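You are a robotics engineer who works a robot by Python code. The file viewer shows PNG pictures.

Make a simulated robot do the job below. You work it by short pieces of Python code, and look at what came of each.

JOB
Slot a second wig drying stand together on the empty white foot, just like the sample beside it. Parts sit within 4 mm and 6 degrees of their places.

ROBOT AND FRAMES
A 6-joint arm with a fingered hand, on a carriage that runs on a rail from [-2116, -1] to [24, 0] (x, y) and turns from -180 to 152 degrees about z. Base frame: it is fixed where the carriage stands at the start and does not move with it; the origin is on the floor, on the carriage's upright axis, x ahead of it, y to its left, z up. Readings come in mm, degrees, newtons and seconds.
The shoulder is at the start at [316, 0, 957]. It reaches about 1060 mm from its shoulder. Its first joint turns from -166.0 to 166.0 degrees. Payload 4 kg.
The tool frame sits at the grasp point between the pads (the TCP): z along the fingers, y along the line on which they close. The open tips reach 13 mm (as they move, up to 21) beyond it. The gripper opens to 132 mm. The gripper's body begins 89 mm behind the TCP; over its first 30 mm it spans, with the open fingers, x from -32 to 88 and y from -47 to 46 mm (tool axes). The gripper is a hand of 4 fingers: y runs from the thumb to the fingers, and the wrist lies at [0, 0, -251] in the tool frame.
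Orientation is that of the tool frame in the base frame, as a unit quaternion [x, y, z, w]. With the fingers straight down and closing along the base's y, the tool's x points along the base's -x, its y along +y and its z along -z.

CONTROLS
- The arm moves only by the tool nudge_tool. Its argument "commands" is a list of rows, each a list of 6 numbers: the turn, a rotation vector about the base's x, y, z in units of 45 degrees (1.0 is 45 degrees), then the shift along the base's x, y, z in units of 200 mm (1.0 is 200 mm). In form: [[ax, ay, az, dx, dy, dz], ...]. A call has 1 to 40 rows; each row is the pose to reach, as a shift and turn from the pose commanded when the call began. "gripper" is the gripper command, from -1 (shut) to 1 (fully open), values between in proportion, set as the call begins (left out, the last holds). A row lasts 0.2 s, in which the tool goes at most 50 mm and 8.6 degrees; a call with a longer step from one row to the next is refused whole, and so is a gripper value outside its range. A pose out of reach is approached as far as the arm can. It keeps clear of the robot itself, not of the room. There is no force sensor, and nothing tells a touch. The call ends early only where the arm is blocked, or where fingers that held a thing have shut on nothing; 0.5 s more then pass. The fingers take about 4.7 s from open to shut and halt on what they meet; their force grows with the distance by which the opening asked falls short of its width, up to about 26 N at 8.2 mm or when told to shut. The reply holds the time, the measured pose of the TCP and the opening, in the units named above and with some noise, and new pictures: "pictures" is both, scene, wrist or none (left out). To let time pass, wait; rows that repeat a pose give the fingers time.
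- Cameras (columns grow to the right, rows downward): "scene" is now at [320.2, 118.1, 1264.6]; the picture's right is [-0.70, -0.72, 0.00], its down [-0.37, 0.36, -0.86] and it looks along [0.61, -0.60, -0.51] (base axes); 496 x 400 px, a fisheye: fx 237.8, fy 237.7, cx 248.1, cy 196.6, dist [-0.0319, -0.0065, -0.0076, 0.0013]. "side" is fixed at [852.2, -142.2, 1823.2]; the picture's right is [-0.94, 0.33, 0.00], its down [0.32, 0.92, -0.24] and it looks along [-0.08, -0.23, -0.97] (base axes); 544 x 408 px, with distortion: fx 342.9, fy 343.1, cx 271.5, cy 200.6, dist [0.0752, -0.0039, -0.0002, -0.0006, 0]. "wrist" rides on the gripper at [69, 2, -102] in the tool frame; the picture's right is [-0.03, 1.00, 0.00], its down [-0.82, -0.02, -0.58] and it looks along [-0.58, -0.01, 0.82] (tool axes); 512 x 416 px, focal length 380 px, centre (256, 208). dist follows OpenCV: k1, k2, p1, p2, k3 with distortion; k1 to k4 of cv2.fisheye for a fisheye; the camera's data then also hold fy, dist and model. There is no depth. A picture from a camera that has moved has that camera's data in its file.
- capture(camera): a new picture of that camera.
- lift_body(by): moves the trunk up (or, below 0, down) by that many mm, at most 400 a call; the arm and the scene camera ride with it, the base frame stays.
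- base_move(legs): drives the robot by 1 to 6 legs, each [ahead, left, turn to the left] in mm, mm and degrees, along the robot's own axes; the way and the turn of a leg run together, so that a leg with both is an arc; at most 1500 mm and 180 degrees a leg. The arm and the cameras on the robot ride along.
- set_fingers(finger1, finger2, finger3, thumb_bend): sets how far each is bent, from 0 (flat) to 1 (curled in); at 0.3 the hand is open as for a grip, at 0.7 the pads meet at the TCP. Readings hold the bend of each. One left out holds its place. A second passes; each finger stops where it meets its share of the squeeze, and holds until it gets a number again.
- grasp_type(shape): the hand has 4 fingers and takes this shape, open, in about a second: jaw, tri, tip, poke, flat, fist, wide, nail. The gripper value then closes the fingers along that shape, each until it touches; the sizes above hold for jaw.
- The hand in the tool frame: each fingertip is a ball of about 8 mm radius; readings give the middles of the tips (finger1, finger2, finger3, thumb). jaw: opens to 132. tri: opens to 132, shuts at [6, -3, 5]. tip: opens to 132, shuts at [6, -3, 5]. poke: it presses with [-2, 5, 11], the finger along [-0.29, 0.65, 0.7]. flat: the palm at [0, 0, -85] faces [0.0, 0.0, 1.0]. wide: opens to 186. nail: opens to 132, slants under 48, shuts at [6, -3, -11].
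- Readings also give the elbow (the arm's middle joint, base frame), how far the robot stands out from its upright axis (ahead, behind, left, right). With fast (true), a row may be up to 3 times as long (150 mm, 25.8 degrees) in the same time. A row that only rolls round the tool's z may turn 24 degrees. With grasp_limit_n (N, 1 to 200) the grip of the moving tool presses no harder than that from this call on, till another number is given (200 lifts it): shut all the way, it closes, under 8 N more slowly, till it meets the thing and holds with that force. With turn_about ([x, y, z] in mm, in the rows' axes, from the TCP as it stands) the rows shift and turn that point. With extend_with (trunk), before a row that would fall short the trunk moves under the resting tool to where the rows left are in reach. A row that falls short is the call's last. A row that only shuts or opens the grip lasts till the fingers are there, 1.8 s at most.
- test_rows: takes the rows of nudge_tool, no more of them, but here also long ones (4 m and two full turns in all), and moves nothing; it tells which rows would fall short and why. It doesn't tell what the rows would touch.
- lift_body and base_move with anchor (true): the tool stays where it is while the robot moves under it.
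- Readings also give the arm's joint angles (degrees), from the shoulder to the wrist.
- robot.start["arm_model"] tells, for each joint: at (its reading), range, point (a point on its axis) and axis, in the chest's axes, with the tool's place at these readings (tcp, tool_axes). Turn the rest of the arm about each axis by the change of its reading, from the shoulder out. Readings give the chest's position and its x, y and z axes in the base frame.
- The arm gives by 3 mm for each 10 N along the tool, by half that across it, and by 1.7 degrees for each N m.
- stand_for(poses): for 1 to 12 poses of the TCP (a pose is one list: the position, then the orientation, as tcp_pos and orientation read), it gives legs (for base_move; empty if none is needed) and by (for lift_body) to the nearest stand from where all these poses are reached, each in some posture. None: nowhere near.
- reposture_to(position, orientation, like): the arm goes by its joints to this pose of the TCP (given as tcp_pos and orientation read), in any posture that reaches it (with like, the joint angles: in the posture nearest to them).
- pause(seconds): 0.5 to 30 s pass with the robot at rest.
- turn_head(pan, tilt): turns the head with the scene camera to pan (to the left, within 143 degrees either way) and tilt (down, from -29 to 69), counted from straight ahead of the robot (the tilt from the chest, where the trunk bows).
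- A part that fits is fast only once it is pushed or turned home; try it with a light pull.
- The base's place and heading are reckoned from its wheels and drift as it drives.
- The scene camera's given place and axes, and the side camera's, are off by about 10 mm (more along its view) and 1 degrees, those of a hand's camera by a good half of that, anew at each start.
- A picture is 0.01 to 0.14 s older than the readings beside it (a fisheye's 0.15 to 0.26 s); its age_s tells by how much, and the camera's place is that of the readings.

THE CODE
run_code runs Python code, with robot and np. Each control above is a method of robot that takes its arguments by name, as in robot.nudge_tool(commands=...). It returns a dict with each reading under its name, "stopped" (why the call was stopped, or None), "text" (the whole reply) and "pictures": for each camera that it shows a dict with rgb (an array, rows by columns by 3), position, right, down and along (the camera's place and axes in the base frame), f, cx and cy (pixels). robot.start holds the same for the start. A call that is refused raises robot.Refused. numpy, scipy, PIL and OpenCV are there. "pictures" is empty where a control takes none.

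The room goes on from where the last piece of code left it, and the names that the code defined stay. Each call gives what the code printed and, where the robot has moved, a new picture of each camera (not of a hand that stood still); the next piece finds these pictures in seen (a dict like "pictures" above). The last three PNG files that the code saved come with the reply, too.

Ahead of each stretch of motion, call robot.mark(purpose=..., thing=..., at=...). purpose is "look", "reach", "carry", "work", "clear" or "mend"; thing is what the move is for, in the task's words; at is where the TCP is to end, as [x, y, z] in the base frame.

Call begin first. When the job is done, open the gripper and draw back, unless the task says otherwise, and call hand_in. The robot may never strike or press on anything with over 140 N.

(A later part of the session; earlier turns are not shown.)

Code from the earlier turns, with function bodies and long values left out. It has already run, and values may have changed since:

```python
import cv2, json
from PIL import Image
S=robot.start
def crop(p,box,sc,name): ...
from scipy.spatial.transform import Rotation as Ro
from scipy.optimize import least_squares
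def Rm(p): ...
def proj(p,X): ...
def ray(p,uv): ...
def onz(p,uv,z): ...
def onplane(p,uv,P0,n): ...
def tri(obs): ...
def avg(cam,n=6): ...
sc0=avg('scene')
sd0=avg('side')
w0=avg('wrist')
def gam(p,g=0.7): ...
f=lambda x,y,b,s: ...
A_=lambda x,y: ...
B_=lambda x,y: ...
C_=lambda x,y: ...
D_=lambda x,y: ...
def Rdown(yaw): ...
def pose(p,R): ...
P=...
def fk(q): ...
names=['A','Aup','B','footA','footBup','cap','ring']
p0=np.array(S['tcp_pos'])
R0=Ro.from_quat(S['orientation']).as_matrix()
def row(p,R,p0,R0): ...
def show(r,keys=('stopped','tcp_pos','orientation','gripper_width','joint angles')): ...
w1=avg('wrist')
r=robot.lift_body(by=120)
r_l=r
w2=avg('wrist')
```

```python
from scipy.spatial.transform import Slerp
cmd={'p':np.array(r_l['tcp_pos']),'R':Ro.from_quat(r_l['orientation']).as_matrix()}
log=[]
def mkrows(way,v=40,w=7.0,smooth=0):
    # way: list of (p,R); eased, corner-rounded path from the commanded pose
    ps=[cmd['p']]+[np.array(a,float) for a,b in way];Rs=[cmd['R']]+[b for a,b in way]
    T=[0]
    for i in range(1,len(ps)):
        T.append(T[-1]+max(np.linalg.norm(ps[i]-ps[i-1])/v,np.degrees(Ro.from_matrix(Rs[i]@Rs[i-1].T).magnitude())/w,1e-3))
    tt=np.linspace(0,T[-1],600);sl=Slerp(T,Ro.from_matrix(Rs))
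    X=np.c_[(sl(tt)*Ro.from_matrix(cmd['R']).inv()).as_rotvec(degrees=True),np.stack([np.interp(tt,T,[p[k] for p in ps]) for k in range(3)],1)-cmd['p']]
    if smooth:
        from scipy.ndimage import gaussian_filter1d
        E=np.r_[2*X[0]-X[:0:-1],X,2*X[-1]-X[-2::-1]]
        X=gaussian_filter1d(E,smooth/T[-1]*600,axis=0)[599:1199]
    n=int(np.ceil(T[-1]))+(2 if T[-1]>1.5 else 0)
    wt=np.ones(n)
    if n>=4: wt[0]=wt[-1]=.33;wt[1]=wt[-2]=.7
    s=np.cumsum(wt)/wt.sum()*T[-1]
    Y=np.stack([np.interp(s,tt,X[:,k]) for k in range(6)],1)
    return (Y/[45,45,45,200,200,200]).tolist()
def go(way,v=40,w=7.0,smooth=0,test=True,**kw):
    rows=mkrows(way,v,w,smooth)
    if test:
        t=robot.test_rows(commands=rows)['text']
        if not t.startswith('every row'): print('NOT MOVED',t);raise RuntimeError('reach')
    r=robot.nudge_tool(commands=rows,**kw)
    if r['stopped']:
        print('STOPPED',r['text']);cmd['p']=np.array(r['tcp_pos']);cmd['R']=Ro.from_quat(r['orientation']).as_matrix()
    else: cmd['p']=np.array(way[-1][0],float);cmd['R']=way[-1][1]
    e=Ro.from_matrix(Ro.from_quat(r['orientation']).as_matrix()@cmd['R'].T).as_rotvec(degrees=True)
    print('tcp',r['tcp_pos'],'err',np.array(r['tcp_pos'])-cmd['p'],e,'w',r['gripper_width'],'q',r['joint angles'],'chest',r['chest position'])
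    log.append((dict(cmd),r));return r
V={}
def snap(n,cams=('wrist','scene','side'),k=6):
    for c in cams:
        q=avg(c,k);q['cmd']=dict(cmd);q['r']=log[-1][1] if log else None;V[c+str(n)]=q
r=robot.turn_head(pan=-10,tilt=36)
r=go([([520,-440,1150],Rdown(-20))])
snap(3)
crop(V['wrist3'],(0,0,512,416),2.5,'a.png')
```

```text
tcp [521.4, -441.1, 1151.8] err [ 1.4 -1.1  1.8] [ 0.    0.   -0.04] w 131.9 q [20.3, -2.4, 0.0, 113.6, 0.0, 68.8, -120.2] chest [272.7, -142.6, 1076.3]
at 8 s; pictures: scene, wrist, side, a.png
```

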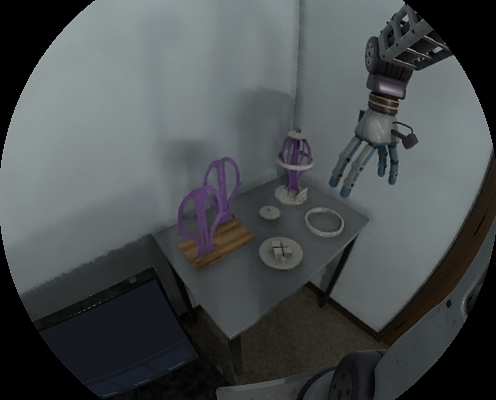

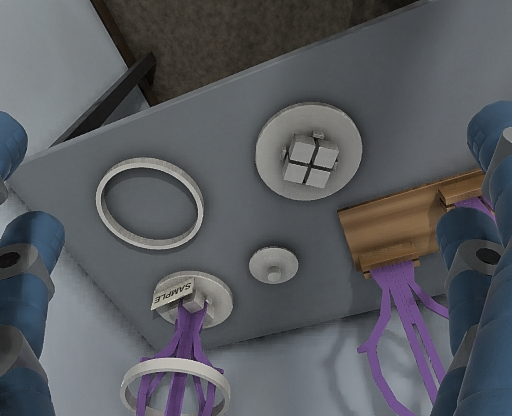

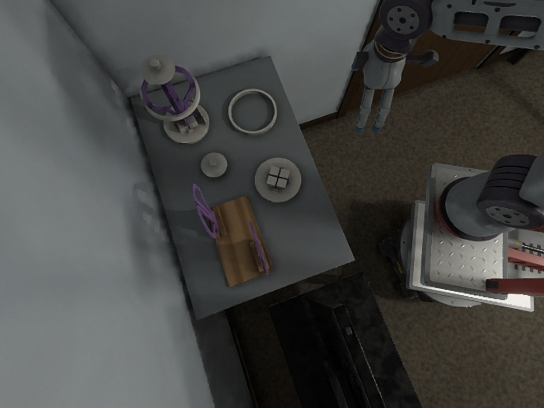

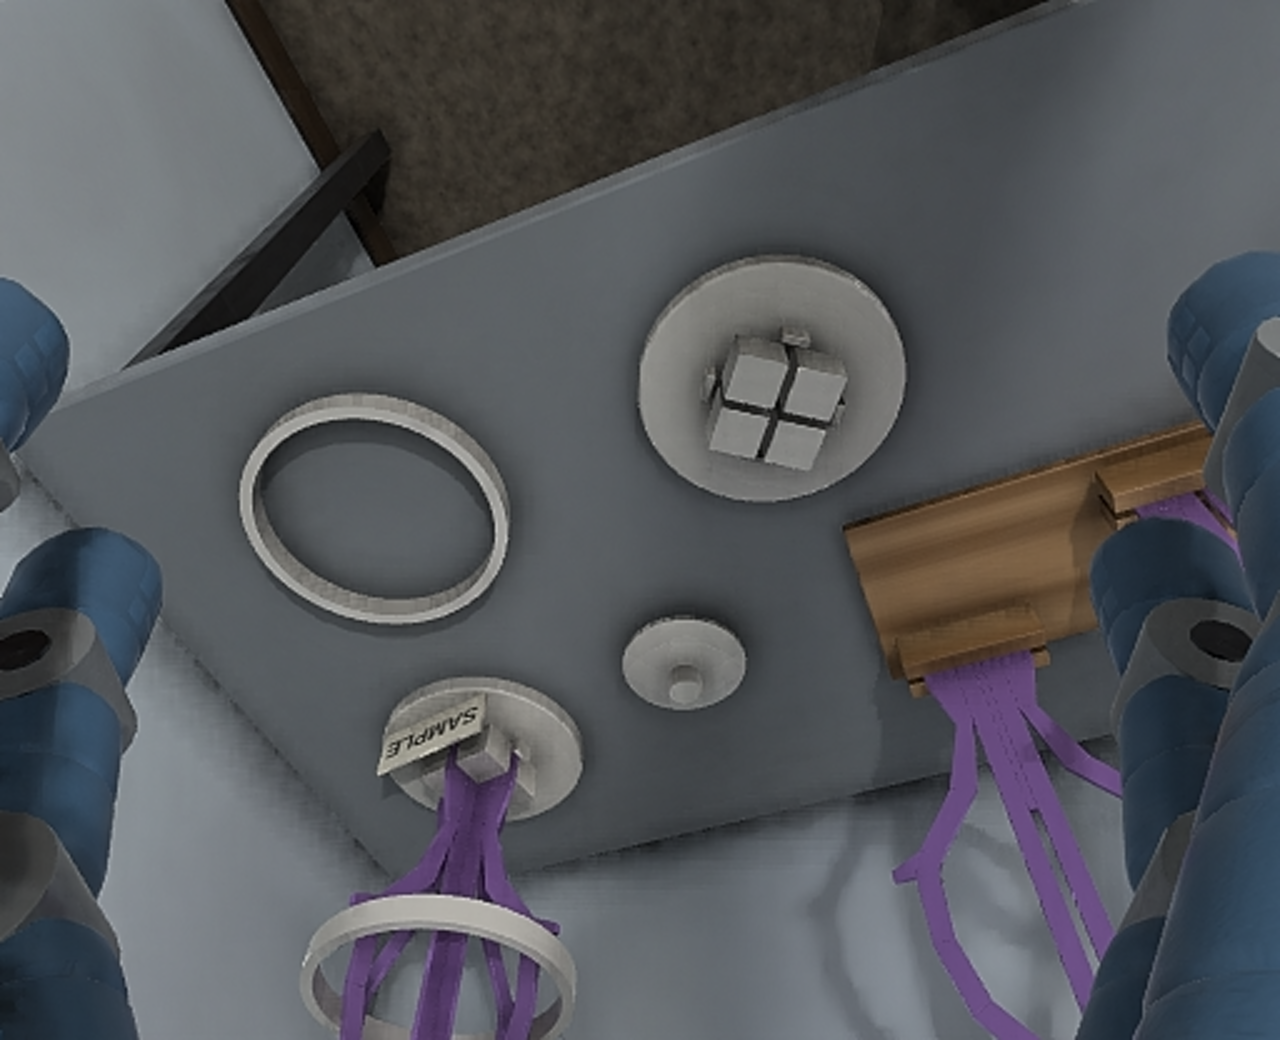

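```python
r=go([([705,-410,1115],Rdown(-8))])
snap(4)
crop(V['wrist4'],(0,0,512,416),2.5,'a.png')
```

```text
tcp [705.9, -409.6, 1116.1] err [0.9 0.4 1.1] [-0.01 -0.11 -0.02] w 131.9 q [1.7, 14.7, 0.0, 98.0, 0.0, 67.3, -113.6] chest [272.6, -142.5, 1076.3]
at 10 s; pictures: scene, wrist, side, a.png
```

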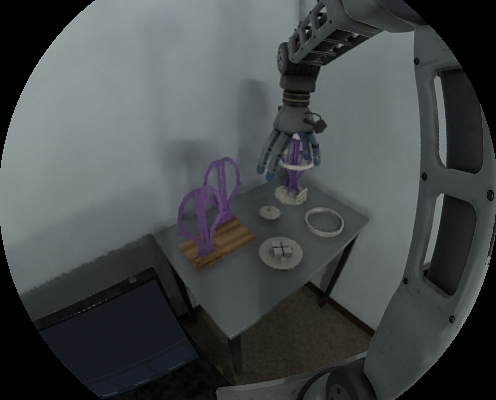

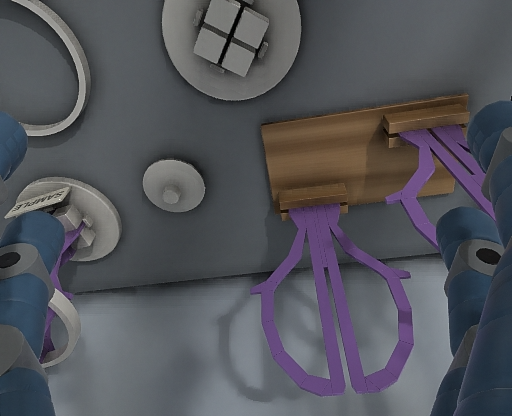

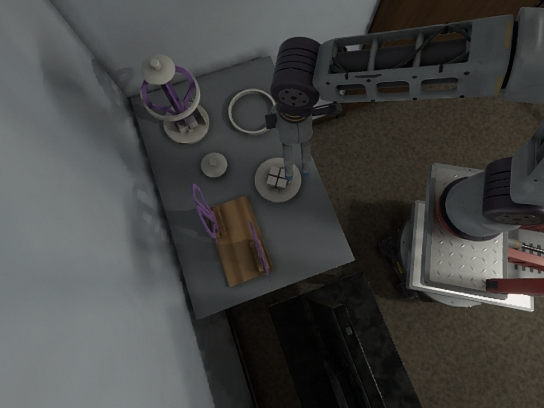

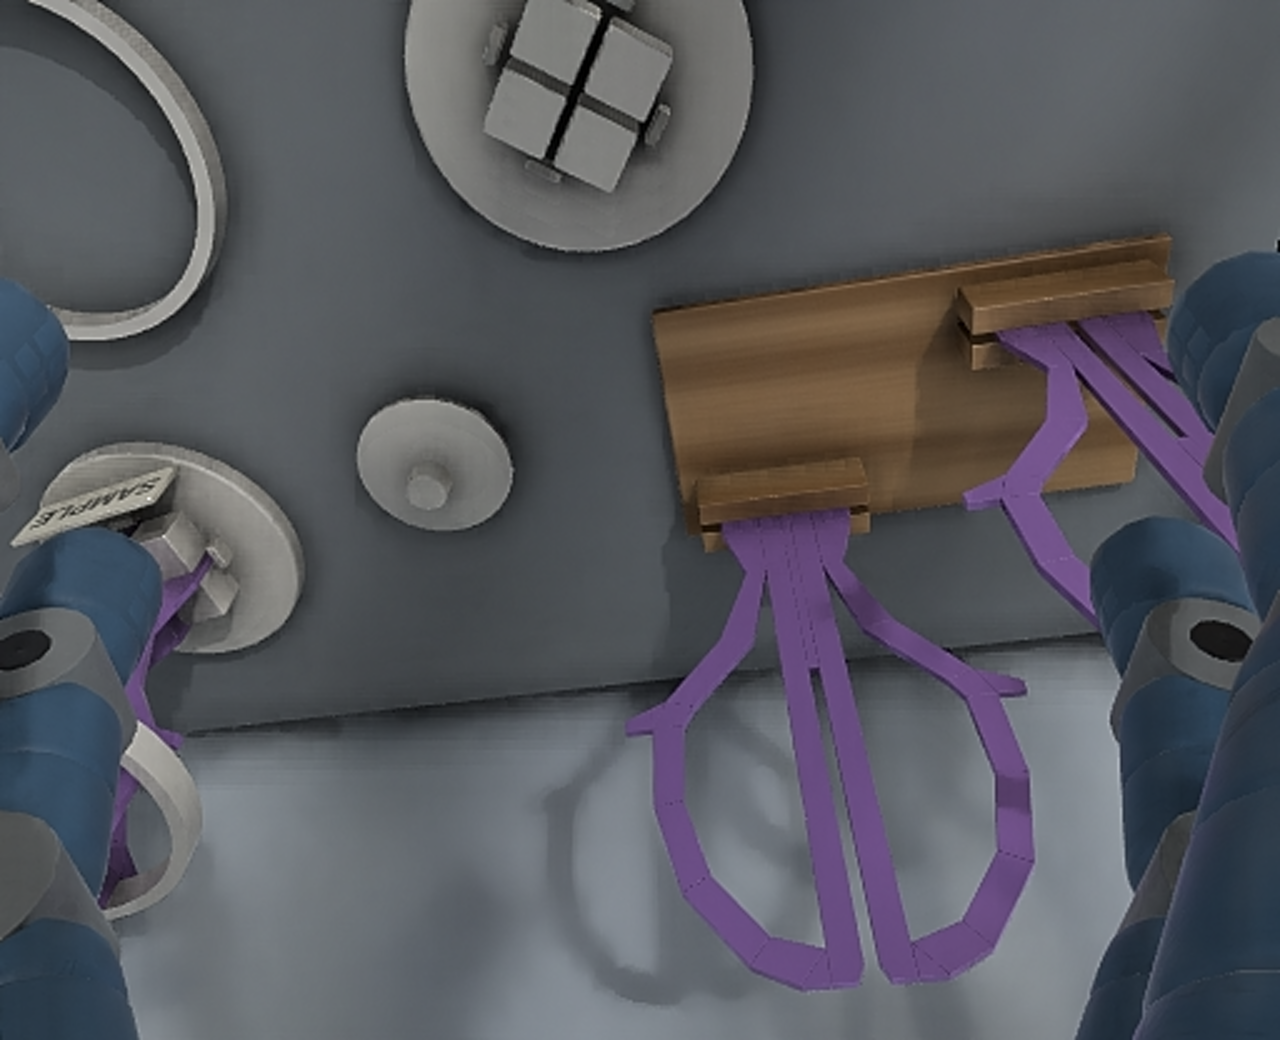

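```python
r=go([([850,-390,1110],Rdown(-57))])
snap(5)
r=go([([952,-376,1095],Rdown(-90))])
snap(6)
crop(V['wrist5'],(0,0,512,416),2.5,'a.png')
crop(V['wrist6'],(0,0,512,416),2.5,'b.png')
```

```text
tcp [850.0, -391.7, 1109.7] err [ 0.  -1.7 -0.3] [-0.04  0.41  0.03] w 131.9 q [-6.8, 31.4, 0.0, 73.0, -0.2, 75.9, -56.1] chest [272.7, -142.6, 1076.3]
tcp [953.7, -376.2, 1096.2] err [ 1.7 -0.2  1.2] [-0.    0.32 -0.24] w 131.9 q [-11.1, 48.0, 0.0, 45.5, -0.1, 86.8, -18.7] chest [272.7, -142.6, 1076.3]
at 14 s; pictures: scene, wrist, side, a.png, b.png
```

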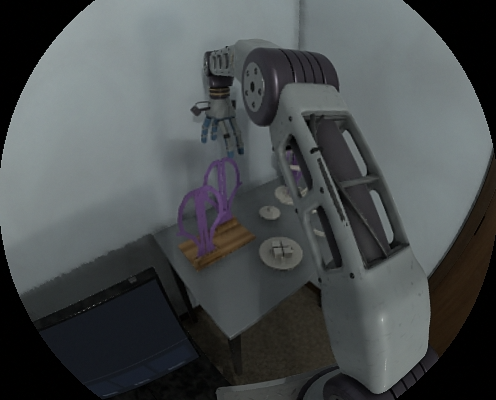

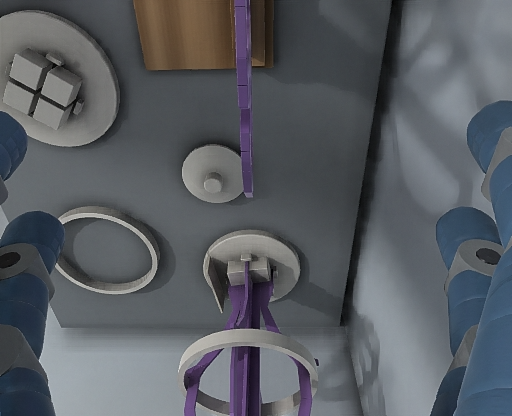

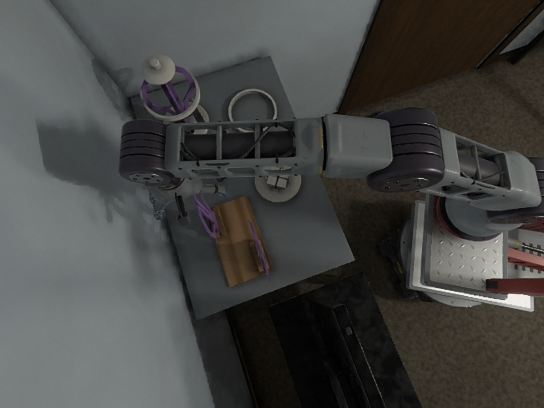

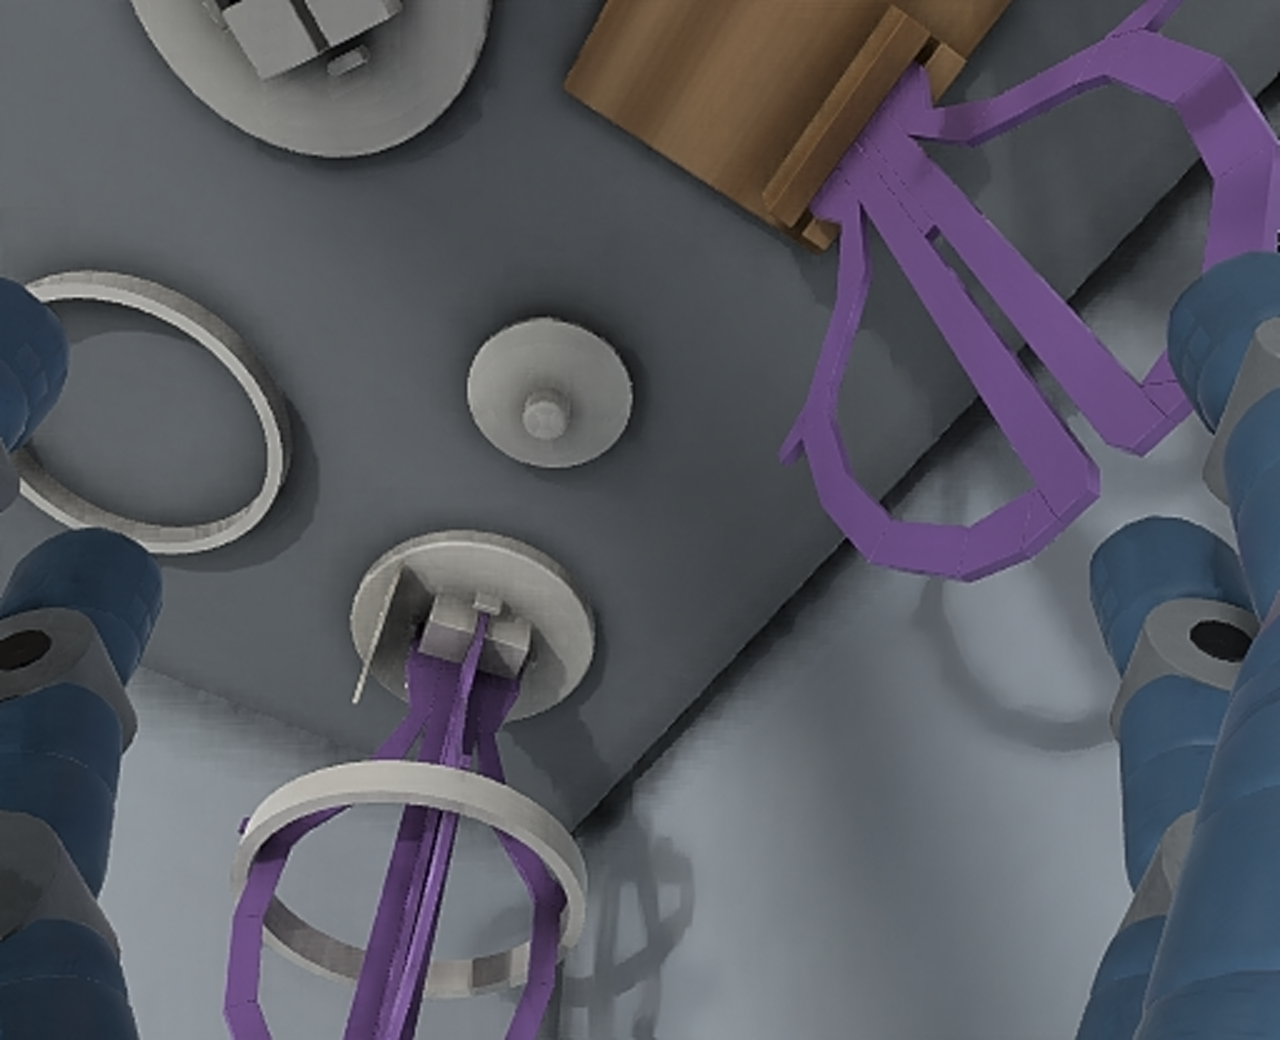

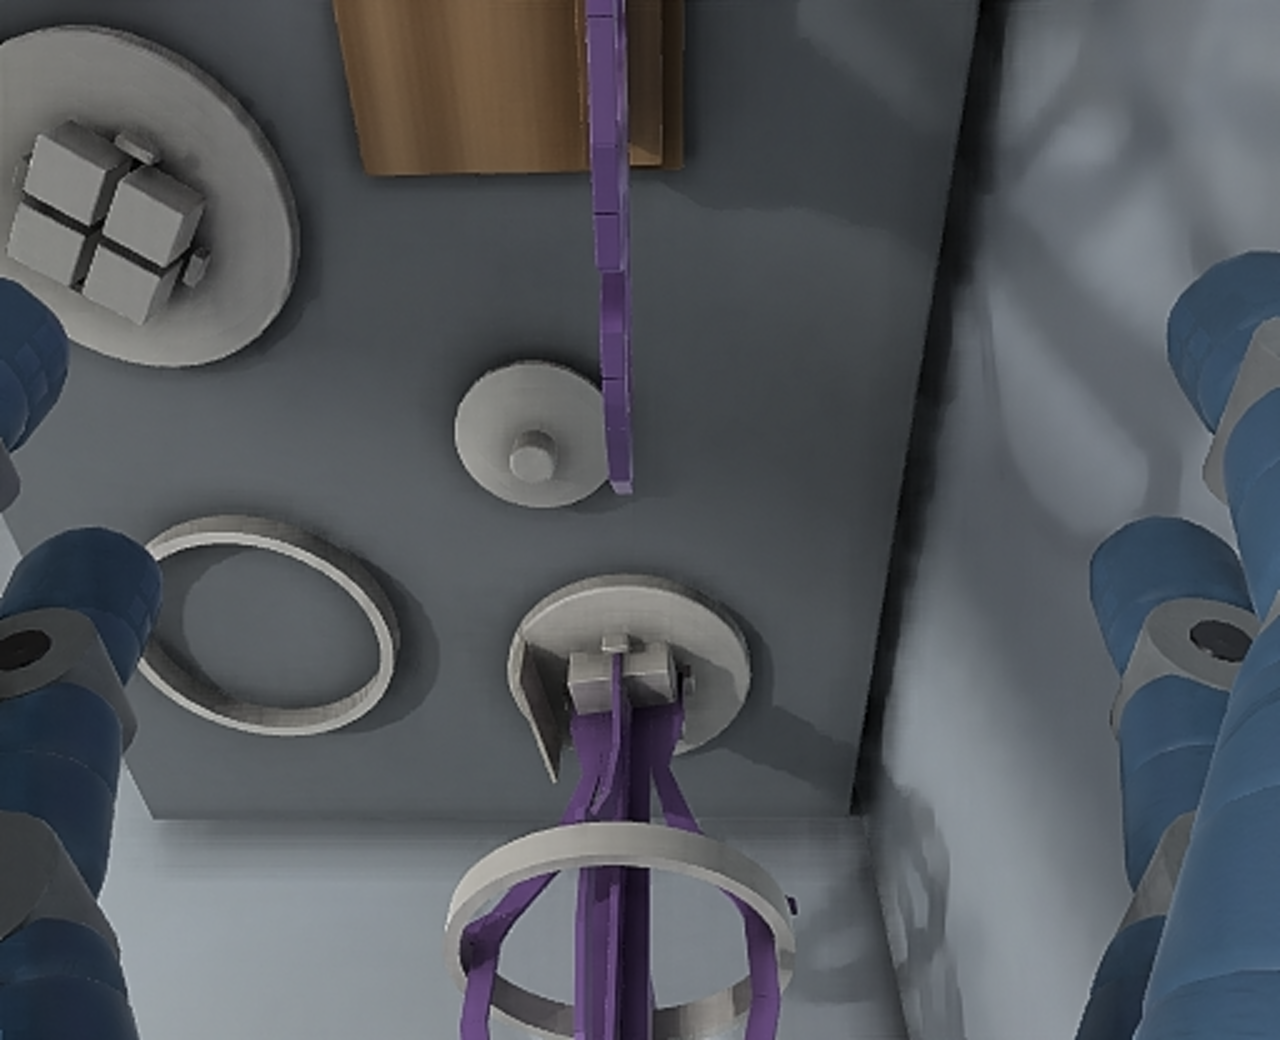

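```python
E_=lambda x,y:f(x,y,(0,0),2.5)
V['wrist0']=w0;V['wrist2']=w2;V['wrist1']=w1;V['side0']=sd0;V['scene0']=sc0
OB={
'fc':{'wrist0':D_(371,297),'wrist3':E_(775,413),'wrist4':E_(575,93),'wrist6':E_(93,233),'side0':B_(634,548)},
'c3':{'wrist0':D_(403,373),'wrist3':E_(812,471),'wrist4':E_(612,192),'wrist5':E_(262,80)},
'c4':{'wrist0':D_(268,312),'wrist3':E_(708,449),'wrist4':E_(484,129)},
'knob':{'wrist0':D_(162,596),'wrist3':E_(685,689),'wrist4':E_(426,491),'wrist5':E_(544,419),'wrist6':E_(532,462),'side0':B_(372,489)},
'bd1':{'wrist0':D_(444,437),'wrist3':E_(845,528),'wrist4':E_(653,314),'wrist5':E_(565,89),'wrist6':E_(365,175),'side0':B_(508,622)},
'bd2':{'wrist0':D_(1011,435),'wrist4':E_(1171,236),'side0':B_(610,926)},
'Aslot':{'wrist0':D_(565,900),'wrist3':E_(1035,808),'wrist4':E_(815,668),'wrist5':E_(930,231)},
'Al':{'wrist3':E_(896,883),'wrist4':E_(628,736),'wrist5':E_(786,463)},
'Atop':{'wrist4':E_(871,983),'wrist5':E_(1119,474)},
'tc':{'wrist6':E_(155,818),'side0':B_(603,63),'wrist2':(195,276)},
}
def corr(p,d):
    # d: shift (mm) and turn (deg) in the camera's own axes
    q=dict(p);R=Rm(p);q['position']=np.array(p['position'])+np.array(d[:3])@R
    R2=Ro.from_rotvec(d[3:6],degrees=True).as_matrix().T@R
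    q['right'],q['down'],q['along']=R2
    if len(d)>6: q['f']=p['f']*(1+d[6]/100);q['fy']=p.get('fy',p['f'])*(1+d[6]/100)
    return q
ks=list(OB);X0=np.array([tri([(V[v],uv) for v,uv in OB[k].items()])[0] for k in ks])
def res(x):
    out=list(x[:3]/5*.4)+list(x[3:6]/.6*.4)+list(x[6:9]/10*.4)+list(x[9:12]*.4)
    for i,k in enumerate(ks):
        for v,uv in OB[k].items():
            out+=list(proj(corr(V[v],x[:6] if v[0]=='w' else x[6:12]),x[12+3*i:15+3*i])[0]-uv)
    return np.array(out)
s=least_squares(res,np.r_[np.zeros(12),X0.ravel()],loss='soft_l1',f_scale=.5)
print(s.x[:6],s.x[6:12]);print(res(s.x)[12:])
for i,k in enumerate(ks):print(k,s.x[12+3*i:15+3*i])
xba=s.x
for n in(3,4,5,6):
    p=V['wrist%d'%n];rr=p['r'];Rt=Ro.from_quat(rr['orientation']).as_matrix()
    print(Rt.T@(p['position']-rr['tcp_pos']),Ro.from_matrix(Rt.T@Rm(p).T).as_rotvec(degrees=True))
```

```text
[ 2.75  1.35  0.43 -0.14  0.07 -0.47] [ 3.76  4.08 -2.07 -0.06  0.16 -0.01]
[  0.64  -0.89  -0.18   0.51   0.07   0.06  -0.12   0.33  -0.02   0.5   -0.06   1.35  -0.93   0.55  -0.59  -1.51  45.54 -28.61   0.56  -0.13   0.09   0.21
  -0.35  -0.04   0.13   0.02  -0.36   0.65   0.04  -0.2    0.15  -0.66   0.04   0.17  -0.1   -0.26   0.37   0.3   -0.97   1.29  -0.61  -0.02  -0.75  -1.22
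   0.3   -0.46  -0.52   0.22   0.69  -0.1   -0.2    0.25   0.5   -0.28   0.84  -0.32  -0.86   0.98  -0.19   0.35  -0.03  -0.43  -0.13   0.25   0.38  -0.5
  -0.01   0.23   1.85  -0.61  -0.07   0.55   0.11   0.2    0.15  -0.05   0.14  -0.19]
fc [ 719.02 -437.8   798.7 ]
c3 [ 756.85 -429.58  806.45]
c4 [ 726.35 -478.34  800.18]
knob [ 896.97 -553.23  801.71]
bd1 [ 831.63 -423.12  769.14]
bd2 [ 830.35 -173.83  771.65]
Aslot [ 946.55 -368.57  913.44]
Al [ 949.12 -451.85  937.86]
Atop [ 953.15 -369.02 1051.6 ]
tc [ 589.3  -877.57  761.91]
[  69.47    1.06 -100.7 ] [-27.39 -27.95  88.33]
[  67.08    0.93 -101.63] [-27.33 -27.99  88.28]
[  68.62    2.94 -102.69] [-27.47 -28.02  88.26]
[  69.21    1.93 -101.21] [-27.31 -27.98  88.27]
at 14 s; pictures: none, as the robot has not moved
```

```python
OB['c4']['wrist5']=OB['c3'].pop('wrist5')
s=least_squares(res,np.r_[np.zeros(12),X0.ravel()],loss='soft_l1',f_scale=.5)
print(s.x[:6],s.x[6:12]);print(res(s.x)[12:])
for i,k in enumerate(ks):print(k,s.x[12+3*i:15+3*i])
for i in range(3):
    p=robot.capture(camera='wrist')['pictures']['wrist'];print(p['position'],p['along'],p['right'],p['age_s'])
print(seen['wrist']['position'])
def tile(items,sc,name,cols=3):
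    ims=[cv2.resize(np.clip(np.ascontiguousarray(np.pad(im,((100,100),(100,100),(0,0)))[b[1]+100:b[3]+100,b[0]+100:b[2]+100]),0,255).astype(np.uint8),None,fx=sc,fy=sc,interpolation=cv2.INTER_CUBIC) for im,b in items]
    while len(ims)%cols: ims.append(ims[0]*0)
    Image.fromarray(np.vstack([np.hstack(ims[i:i+cols]) for i in range(0,len(ims),cols)])).save(name)
its=[]
for v in('wrist0','wrist3','wrist4','wrist5','wrist6','side0'):
    u=np.round(proj(V[v],[722,-443,790])[0]).astype(int);its.append((V[v]['rgb'],(u[0]-50,u[1]-50,u[0]+50,u[1]+50)));print(v,u-50)
tile(its,5,'a.png')
```

```text
[ 2.17  1.83  0.78 -0.18  0.09 -0.47] [ 3.35  4.26 -1.52 -0.02  0.16  0.02]
[ 0.44 -0.64 -0.01  0.71  0.01 -0.08 -0.05  0.32 -0.05  0.46  0.5   0.09 -0.81  0.16  0.1  -0.09  0.15 -0.11 -0.08  0.41 -0.76  0.1   0.13 -0.83 -0.01  0.12
 -0.21  0.67 -0.02 -0.35  0.19 -0.82  0.09  0.13 -0.03 -0.24  0.21  0.49 -0.81  1.42 -0.61 -0.12 -0.62 -1.43  0.36 -0.54 -0.5   0.2   0.51 -0.09 -0.18  0.22
  0.44 -0.24  0.57 -0.21 -0.82  1.05 -0.27  0.24  0.01 -0.51 -0.07  0.29  0.26 -0.59  0.01  0.22  1.88 -0.62 -0.07  0.55  0.11  0.22  0.12 -0.06  0.16 -0.24]
fc [ 719.43 -438.26  799.96]
c3 [ 760.82 -430.09  800.84]
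c4 [ 727.14 -479.28  800.5 ]
knob [ 896.82 -553.31  802.99]
bd1 [ 831.71 -423.52  770.59]
bd2 [ 830.84 -174.56  772.31]
Aslot [ 946.08 -369.25  914.61]
Al [ 948.7  -452.3   938.89]
Atop [ 952.38 -369.66 1052.53]
tc [ 589.52 -877.75  762.78]
[ 956.5 -307.  1197.4] [-0.02 -0.58 -0.82] [ 1.   -0.03 -0.01] 0.045
[ 956.5 -307.  1197.4] [-0.02 -0.58 -0.82] [ 1.   -0.03 -0.01] 0.045
[ 956.5 -307.  1197.4] [-0.02 -0.58 -0.82] [ 1.   -0.03 -0.01] 0.045
[ 956.5 -307.  1197.4]
wrist0 [143 203]
wrist3 [258 117]
wrist4 [178  -8]
wrist5 [ 67 -53]
wrist6 [-2 49]
side0 [229 128]
at 14 s; pictures: a.png
```

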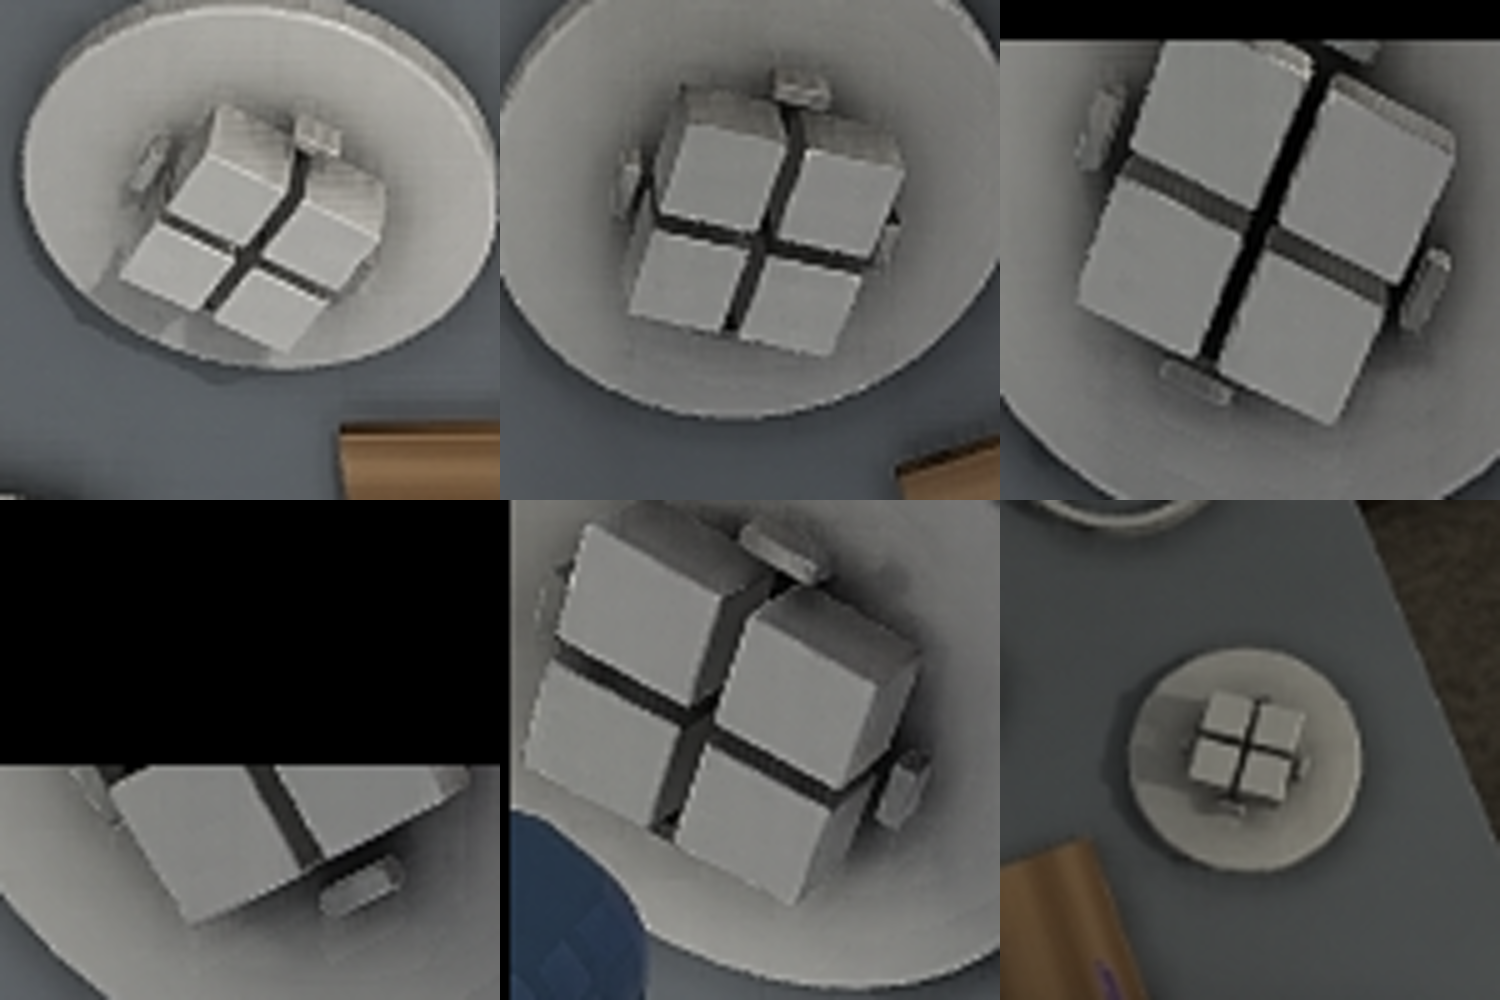

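```python
Rc_t=np.mean([ (Ro.from_quat(V['wrist%d'%n]['r']['orientation']).as_matrix().T@Rm(V['wrist%d'%n]).T) for n in (3,4,5,6)],0)
for n in(3,4,5,6):
    p=V['wrist%d'%n];c=p['cmd'];rr=p['r']
    Rt=Rm(p).T@Rc_t.T
    pf,Rf=fk(rr['joint angles']);Ca=np.array(rr['chest axes']).T;pf=Ca@pf+rr['chest position']
    print(p['position']-Rt@[68.6,1.7,-101.6]-c['p'],Ro.from_matrix(Rt@c['R'].T).as_rotvec(degrees=True),np.array(rr['tcp_pos'])-c['p'],pf-c['p'],Ro.from_matrix(Ca@Rf@c['R'].T).as_rotvec(degrees=True))
def rect(p,O,U,W,ur,wr,sc):
    uu,ww=np.meshgrid(np.arange(ur[0],ur[1],1/sc),np.arange(wr[1],wr[0],-1/sc))
    X=np.array(O)+uu.reshape(-1,1)*np.array(U)+ww.reshape(-1,1)*np.array(W)
    uv=proj(p,X).reshape(uu.shape+(2,)).astype(np.float32)
    im=np.clip(cv2.remap(p['rgb'].astype(np.float32),uv[...,0],uv[...,1],cv2.INTER_CUBIC),0,255).astype(np.uint8)
    return im
def grid(im,ur,wr,sc,st=20):
    o=im.copy()
    for u in range(int(np.ceil(ur[0]/st))*st,ur[1],st): cv2.line(o,(int((u-ur[0])*sc),0),(int((u-ur[0])*sc),im.shape[0]),(255,255,0),1)
    for w in range(int(np.ceil(wr[0]/st))*st,wr[1],st): cv2.line(o,(0,int((wr[1]-w)*sc)),(im.shape[1],int((wr[1]-w)*sc)),(255,255,0),1)
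    return cv2.addWeighted(im,.8,o,.2,0)
O=np.array([950.5,-369.6,1052.5]);W=np.array([4.4,-.3,138.]);W/=np.linalg.norm(W)
ims=[grid(rect(corr(V[v],s.x[:6]),O,[0,1,0],W,(-100,100),(-290,10),4),(-100,100),(-290,10),4) for v in('wrist4','wrist5')]
Image.fromarray(np.hstack(ims)).save('a.png')
```

```text
[ 0.35 -1.36  0.88] [ 0.04  0.   -0.07] [ 1.4 -1.1  1.8] [ 0.56 -0.18  1.59] [ 0. -0.  0.]
[ 2.24 -0.62  1.1 ] [-0.04 -0.08 -0.03] [0.9 0.4 1.1] [0.8  0.92 1.71] [ 0. -0.  0.]
[ 1.2  -1.09  0.89] [-0.09  0.33  0.05] [ 0.  -1.7 -0.3] [-0.09  0.19  1.22] [-0.06  0.35  0.05]
[1.87 0.49 0.76] [ 0.05  0.37 -0.23] [ 1.7 -0.2  1.2] [0.53 1.41 0.85] [ 0.    0.32 -0.09]
at 14 s; pictures: a.png
```

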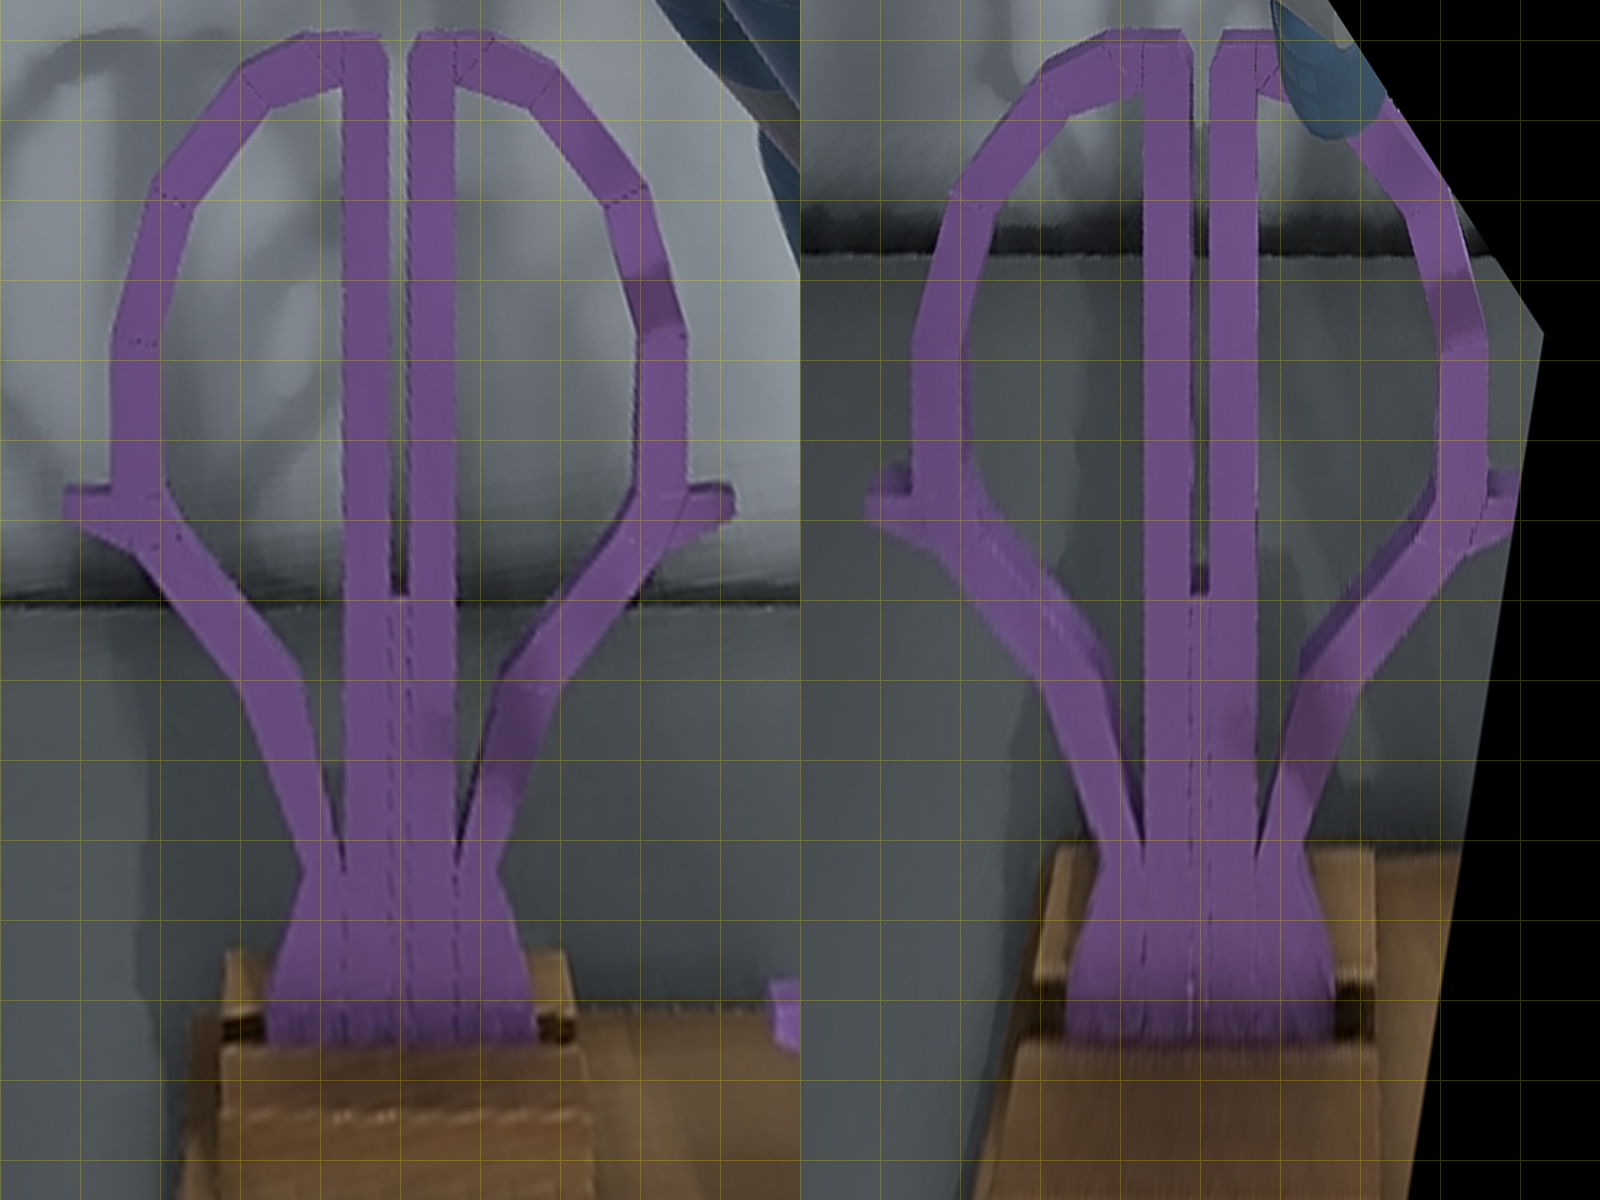

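```python
from scipy.ndimage import map_coordinates, gaussian_filter
def chan(p,c):
    key='ch_'+c
    if key not in p:
        im=p['rgb'].astype(float)
        p[key]={'L':im.mean(2),'P':(im[...,0]+im[...,2])/2-im[...,1],'W':im[...,0]-im[...,2]}[c]
    return p[key]
def seg(a,b,n,m=.12):
    t=np.linspace(m,1-m,n)[:,None];a=np.array(a,float);b=np.array(b,float);return a+(b-a)*t,np.tile((b-a)/np.linalg.norm(b-a),(n,1))
def Rz(a): return Ro.from_euler('z',a,degrees=True).as_matrix()
# each model returns points, tangents, outward directions; channel falls going outward
def m_blocks(P,cam,inner=False):
    X=[];T=[];N=[];s=P['fs'];a=P['fa']
    for sx in(1,-1):
        for sy in(1,-1):
            es=[((s,s),(a,s),(0,-1)),((s,s),(s,a),(-1,0))]+([] if inner else [((a,s),(a,a),(1,0)),((s,a),(a,a),(0,1))])
            for p,q,n in es:
                x,t=seg([p[0]*sx,p[1]*sy,0],[q[0]*sx,q[1]*sy,0],8);X.append(x);T.append(t);N.append(np.tile([n[0]*sx,n[1]*sy,0],(8,1)))
    R=Rz(P['fyaw']);return np.vstack(X)@R.T+[P['fx'],P['fy'],P['fz']],np.vstack(T)@R.T,np.vstack(N)@R.T
def cyl(c,r,z0,z1,cam,n=60,sg=1):
    a=np.arange(n)*2*np.pi/n;N=np.c_[np.cos(a),np.sin(a),0*a];X=N*r+[c[0],c[1],z1]
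    near=((cam-X)*N*sg).sum(1)>0;X[near,2]=z0
    return X,np.c_[-np.sin(a),np.cos(a),0*a],N*sg
m_disc=lambda P,cam:cyl((P['fx'],P['fy']),P['fr'],P['tz'],P['fdz'],cam)
m_ringo=lambda P,cam:cyl((P['rx'],P['ry']),P['ro'],P['tz'],P['rz'],cam)
m_ringi=lambda P,cam:cyl((P['rx'],P['ry']),P['ri'],P['tz'],P['rz'],cam,sg=-1)
m_cap=lambda P,cam:cyl((P['cx'],P['cy']),P['cr'],P['cz0'],P['cz1'],cam,40)
SH=dict(o0u=23,o1u=39.5,o1w=-7.5,o2u=62,o2w=-37.5,o3u=72,o3w=-75.5,lw=-113,lu=83.5,o5u=66,o5w=-128,o6u=39.5,o6w=-161.5,o7u=24,o7w=-207.5,bu=34,o8w=-243,H=276,
        su=14,i0w=-11,i1u=32.5,i1w=-17,i2u=51,i2w=-41.5,i3u=60,i5u=54,i5w=-125.5,i6u=26,i6w=-159.5,ss=2.4,t=4)
def outline(P,kind):
    g=lambda k:P.get(k,SH[k]);H=g('H');ss=g('ss')
    o=[(g('o0u'),0),(g('o1u'),g('o1w')),(g('o2u'),g('o2w')),(g('o3u'),g('o3w')),(g('o3u'),g('lw')),(g('lu'),g('lw')),(g('lu'),g('lw')-6),(g('o5u'),g('o5w')),(g('o6u'),g('o6w')),(g('o7u'),g('o7w')),(g('bu'),g('o8w')),(g('bu'),-H)]
    if kind=='A': o=[(0,-H/2),(ss,-H/2),(ss,-5),(5,0)]+o+[(0,-H)]
    else: o=[(0,0)]+o+[(5,-H),(ss,-H+5),(ss,-H/2),(0,-H/2)]
    i=[(g('su'),g('i0w')),(g('su'),-207.5),(g('i6u'),g('i6w')),(g('i5u'),g('i5w')),(g('i3u'),-114.5),(g('i3u'),g('o3w')),(g('i2u'),g('i2w')),(g('i1u'),g('i1w')),(g('su'),g('i0w'))]
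    return o,i
def ppose(P,k):
    # origin: middle of the top edge; axes u (in plane), v (across), w (up)
    return np.array([P[k+'x'],P[k+'y'],P[k+'z']]),Ro.from_euler('ZXY',[P[k+'yaw'],P[k+'lean'],P[k+'roll']],degrees=True).as_matrix()
def plate_model(k,wmin=-240,wmax=1):
    o0,i0=outline({},k[0]);ns=[[max(1,int(np.hypot(a[0]-b[0],a[1]-b[1])/6)) for a,b in zip(l[:-1],l[1:])] for l in(o0,i0)]
    def pts(P):
        X=[];T=[]
        for l,nn in zip(outline(P,k[0]),ns):
            for a,b,n in zip(l[:-1],l[1:],nn):
                x,t=seg([a[0],0,a[1]],[b[0],0,b[1]],n,.5/n);X.append(x);T.append(t)
        return np.vstack(X),np.vstack(T)
    x0=pts({})[0];keep=(x0[:,2]>wmin)&(x0[:,2]<wmax)
    def m(P,cam):
        X,T=pts(P);X=X[keep];T=T[keep];N=np.c_[-T[:,2],0*T[:,0],T[:,0]];M=[-1,1,1]
        X=np.r_[X,X*M];T=np.r_[T,T*M];N=np.r_[N,N*M]
        O,R=ppose(P,k);c=(cam-O)@R
        vis=((c-X)*N).sum(1)>0
        X[:,1]=np.where(vis,-1,1)*np.sign(c[1])*P.get('t',4)/2
        return X@R.T+O,T@R.T,N@R.T
    return m
def camof(P,v):
    p=V[v];g=p.get('grp',v.rstrip('0123456789'))
    q=corr(p,[P.get(g+'_%d'%i,0) for i in range(7)])
    q['cx']=p['cx']+P.get(g+'_cx',0);q['cy']=p['cy']+P.get(g+'_cy',0)
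    if v+'_0' in P: q=corr(q,[P[v+'_%d'%i] for i in range(6)])
    return q
def measure(P,v,m,c,rad=2.5,thr=5):
    p=camof(P,v);X,T,N=m(P,p['position']);u=proj(p,X);t=proj(p,X+T*.2)-u;n=np.c_[-t[:,1],t[:,0]];n/=np.linalg.norm(n,axis=1,keepdims=True)
    n*=np.sign(((proj(p,X+N*.2)-u)*n).sum(1))[:,None]
    ss=np.arange(-rad-2,rad+2.01,.25);pts=u[:,None]+n[:,None]*ss[None,:,None];I=chan(V[v],c)
    tt=np.c_[-n[:,1],n[:,0]][:,None]
    pr=np.mean([map_coordinates(I,[(pts+tt*k)[...,1],(pts+tt*k)[...,0]],order=1,mode='nearest') for k in(-1,0,1)],0)
    g=-np.gradient(gaussian_filter(pr,(0,1.6),mode='nearest'),.25,axis=1)
    gi=g.copy();gi[:,:8]=-1e9;gi[:,-8:]=-1e9;j=gi.argmax(1);ar=np.arange(len(j))
    a,b,cc=g[ar,j-1],g[ar,j],g[ar,j+1]
    ok=(b>thr)&(b>=a)&(b>=cc)&(u[:,0]>3)&(u[:,1]>2)&(u[:,0]<I.shape[1]-4)&(u[:,1]<I.shape[0]-3)&(((X-p['position'])@p['along'])>10)
    off=ss[j]+.25*.5*(a-cc)/np.where(ok,a-2*b+cc-1e-9,1)
    e=u+n*off[:,None]
    if 'mask' in V[v]: ok&=map_coordinates(V[v]['mask'],[e[:,1],e[:,0]],order=0,mode='nearest')==0
    return e,n,ok
def fit(P,free,prior,jobs,rads=(3,2,1.5),verbose=True,sig=1.0):
    P=dict(P)
    for rad in rads:
        ms=[measure(P,v,m,c,rad,*rest) for v,m,c,*rest in jobs]
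        def rs(x,split=False):
            Q=dict(P);Q.update(zip(free,x));out=[];cams={}
            for (v,m,*_),(e,n,ok) in zip(jobs,ms):
                if v not in cams: cams[v]=camof(Q,v)
                p=cams[v];out.append(((proj(p,m(Q,p['position'])[0])-e)*n).sum(1)[ok])
            if split: return out
            o=np.concatenate(out);o=np.sign(o)*.4*np.sqrt(np.log1p((o/.4)**2))/sig
            return np.r_[o,[(Q[k]-m0)/sd for k,(m0,sd) in prior.items() if k in free]]
        x0=np.array([P.get(k,0) for k in free],float)
        so=least_squares(lambda d:rs(x0+d),np.zeros(len(free)),max_nfev=8,x_scale='jac')
        P.update(zip(free,x0+so.x))
    if verbose:
        sd=np.sqrt(np.diag(np.linalg.pinv(so.jac.T@so.jac)))
        print(' '.join('%s=%.2f(%.2f)'%(k,P[k],e) for k,e in zip(free,sd)))
        print([(j[0],len(o),round(float(np.median(o)),2),round(float(np.median(abs(o))),2)) for j,o in zip(jobs,rs(x0+so.x,True)) if len(o)])
    return P
def overlay(P,v,models,box,sc,name=None,g=1):
    im=255*(np.clip(V[v]['rgb'],0,255)/255)**g;x0,y0,x1,y1=box
    c=np.clip(cv2.resize(np.ascontiguousarray(im[y0:y1,x0:x1]).astype(np.float32),None,fx=sc,fy=sc,interpolation=cv2.INTER_CUBIC),0,255).astype(np.uint8)
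    p=camof(P,v)
    for m in models:
        for u in proj(p,m(P,p['position'])[0]):
            if np.abs(u).max()<3000: cv2.circle(c,(int(round((u[0]-x0+.5)*sc-.5)),int(round((u[1]-y0+.5)*sc-.5))),1,(255,255,0),-1)
    if name: Image.fromarray(c).save(name)
    return c
fm=np.zeros((416,512),np.uint8)
cv2.fillPoly(fm,[np.array([(0,105),(32,120),(32,205),(70,215),(62,416),(0,416)]),np.array([(512,95),(462,105),(462,200),(430,210),(425,416),(512,416)])],1)
wv=['wrist%d'%i for i in(0,2,3,4,5,6)]
for v in wv: V[v]['mask']=fm
PP=dict(fx=719.4,fy=-438.3,fz=800,fyaw=-34.3,fs=2.5,fa=30,fr=73,fdz=775,tz=763,rz=779,ro=80,ri=74,cx=896.8,cy=-553.3,cr=42,cz0=768,cz1=772,
        Ax=952.4,Ay=-369.6,Az=1052,Ayaw=90,Alean=1.8,Aroll=0)
for i in range(6): PP['wrist_%d'%i]=s.x[i];PP['side_%d'%i]=s.x[6+i]
c=onz(camof(PP,'wrist3'),[E_(241,500),E_(507,530),E_(360,407),E_(400,623)],779);print(c)
sl=least_squares(lambda x:np.hypot(c[:,0]-x[0],c[:,1]-x[1])-x[2],[720,-700,80]).x;print(sl);PP['rx'],PP['ry']=sl[:2]
mA=plate_model('A')
jobs=[(v,m,'L') for v in wv for m in(m_blocks,m_disc,m_ringo,m_ringi,m_cap)]+[(v,mA,'P',3) for v in('wrist0','wrist3','wrist4','wrist5')]
prior={'wrist_%d'%i:(0,5 if i<3 else .6) for i in range(6)}
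for v in wv:
    for i in range(6): prior[v+'_%d'%i]=(0,(.6 if i<3 else .05)*(3 if v=='wrist0' else 1));PP[v+'_%d'%i]=0
free=[k for k in PP if not k.startswith('side')]
import time;t0=time.time()
PP=fit(PP,free,prior,jobs,rads=(4,2.5,1.5));print(time.time()-t0)
ims=[overlay(PP,v,[m_blocks,m_disc,m_ringo,m_ringi,m_cap,mA],(0,0,512,416),2) for v in('wrist3','wrist4','wrist5','wrist6')]
Image.fromarray(np.vstack([np.hstack(ims[:2]),np.hstack(ims[2:])])).save('a.png')
```

```text
[[ 672.31 -756.27  779.  ]
 [ 749.96 -616.24  779.  ]
 [ 642.79 -656.36  779.  ]
 [ 793.36 -715.61  779.  ]]
[ 716.77 -689.37   80.65]
fx=718.80(0.78) fy=-438.85(0.74) fz=800.28(5.05) fyaw=-34.78(0.22) fs=2.59(0.08) fa=29.78(0.09) fr=74.75(0.19) fdz=773.07(5.07) tz=762.52(5.08) rz=778.57(5.10) ro=81.02(0.22) ri=73.58(0.24) cx=896.18(0.74) cy=-553.80(0.76) cr=42.00(0.26) cz0=778.15(5.12) cz1=779.03(5.11) Ax=951.92(0.90) Ay=-369.64(0.92) Az=1050.16(5.03) Ayaw=90.21(0.18) Alean=1.87(0.14) Aroll=-0.07(0.11) wrist_0=3.46(1.01) wrist_1=2.60(3.00) wrist_2=1.86(4.11) wrist_3=0.04(0.08) wrist_4=-0.13(0.08) wrist_5=-0.63(0.10) rx=716.81(0.69) ry=-691.34(0.73) wrist0_0=-0.05(1.08) wrist0_1=-0.11(1.07) wrist0_2=-0.54(1.04) wrist0_3=-0.00(0.10) wrist0_4=0.08(0.10) wrist0_5=-0.03(0.06) wrist2_0=0.19(0.56) wrist2_1=-0.17(0.54) wrist2_2=0.13(0.56) wrist2_3=0.02(0.04) wrist2_4=0.01(0.04) wrist2_5=-0.01(0.04) wrist3_0=-0.03(0.45) wrist3_1=0.89(0.45) wrist3_2=0.21(0.45) wrist3_3=-0.06(0.04) wrist3_4=-0.01(0.04) wrist3_5=0.00(0.04) wrist4_0=0.03(0.52) wrist4_1=-0.49(0.48) wrist4_2=-0.03(0.43) wrist4_3=0.03(0.05) wrist4_4=-0.01(0.04) wrist4_5=0.01(0.04) wrist5_0=-0.28(0.44) wrist5_1=-0.47(0.43) wrist5_2=-0.22(0.42) wrist5_3=0.03(0.04) wrist5_4=-0.01(0.04) wrist5_5=0.01(0.04) wrist6_0=0.14(0.55) wrist6_1=0.29(0.51) wrist6_2=0.00(0.49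) wrist6_3=-0.02(0.04) wrist6_4=0.01(0.05) wrist6_5=-0.01(0.04)
[('wrist0', 128, -0.02, 0.09), ('wrist0', 59, -0.03, 0.08), ('wrist0', 23, 0.04, 0.06), ('wrist0', 15, -0.03, 0.11), ('wrist0', 40, -0.1, 0.18), ('wrist2', 100, 0.02, 0.13), ('wrist2', 35, 0.04, 0.12), ('wrist2', 58, -0.05, 0.08), ('wrist2', 57, 0.01, 0.08), ('wrist2', 40, -0.09, 0.16), ('wrist3', 128, 0.02, 0.08), ('wrist3', 59, -0.04, 0.07), ('wrist3', 59, -0.01, 0.05), ('wrist3', 58, -0.02, 0.07), ('wrist3', 40, -0.03, 0.08), ('wrist4', 121, -0.1, 0.15), ('wrist4', 38, 0.06, 0.08), ('wrist4', 23, -0.05, 0.1), ('wrist4', 27, 0.09, 0.12), ('wrist4', 40, 0.08, 0.11), ('wrist5', 36, -0.12, 0.26), ('wrist5', 26, 0.01, 0.06), ('wrist5', 27, 0.01, 0.07), ('wrist5', 37, -0.03, 0.07), ('wrist5', 40, 0.01, 0.09), ('wrist6', 126, 0.11, 0.13), ('wrist6', 38, -0.08, 0.13), ('wrist6', 38, 0.04, 0.08), ('wrist6', 40, -0.02, 0.08), ('wrist6', 34, 0.07, 0.11), ('wrist0', 101, -0.08, 0.21), ('wrist3', 144, 0.04, 0.18), ('wrist4', 279, 0.01, 0.2), ('wrist5', 254, 0.12, 0.31)]
15.579120397567749
at 14 s; pictures: none, as the robot has not moved
```

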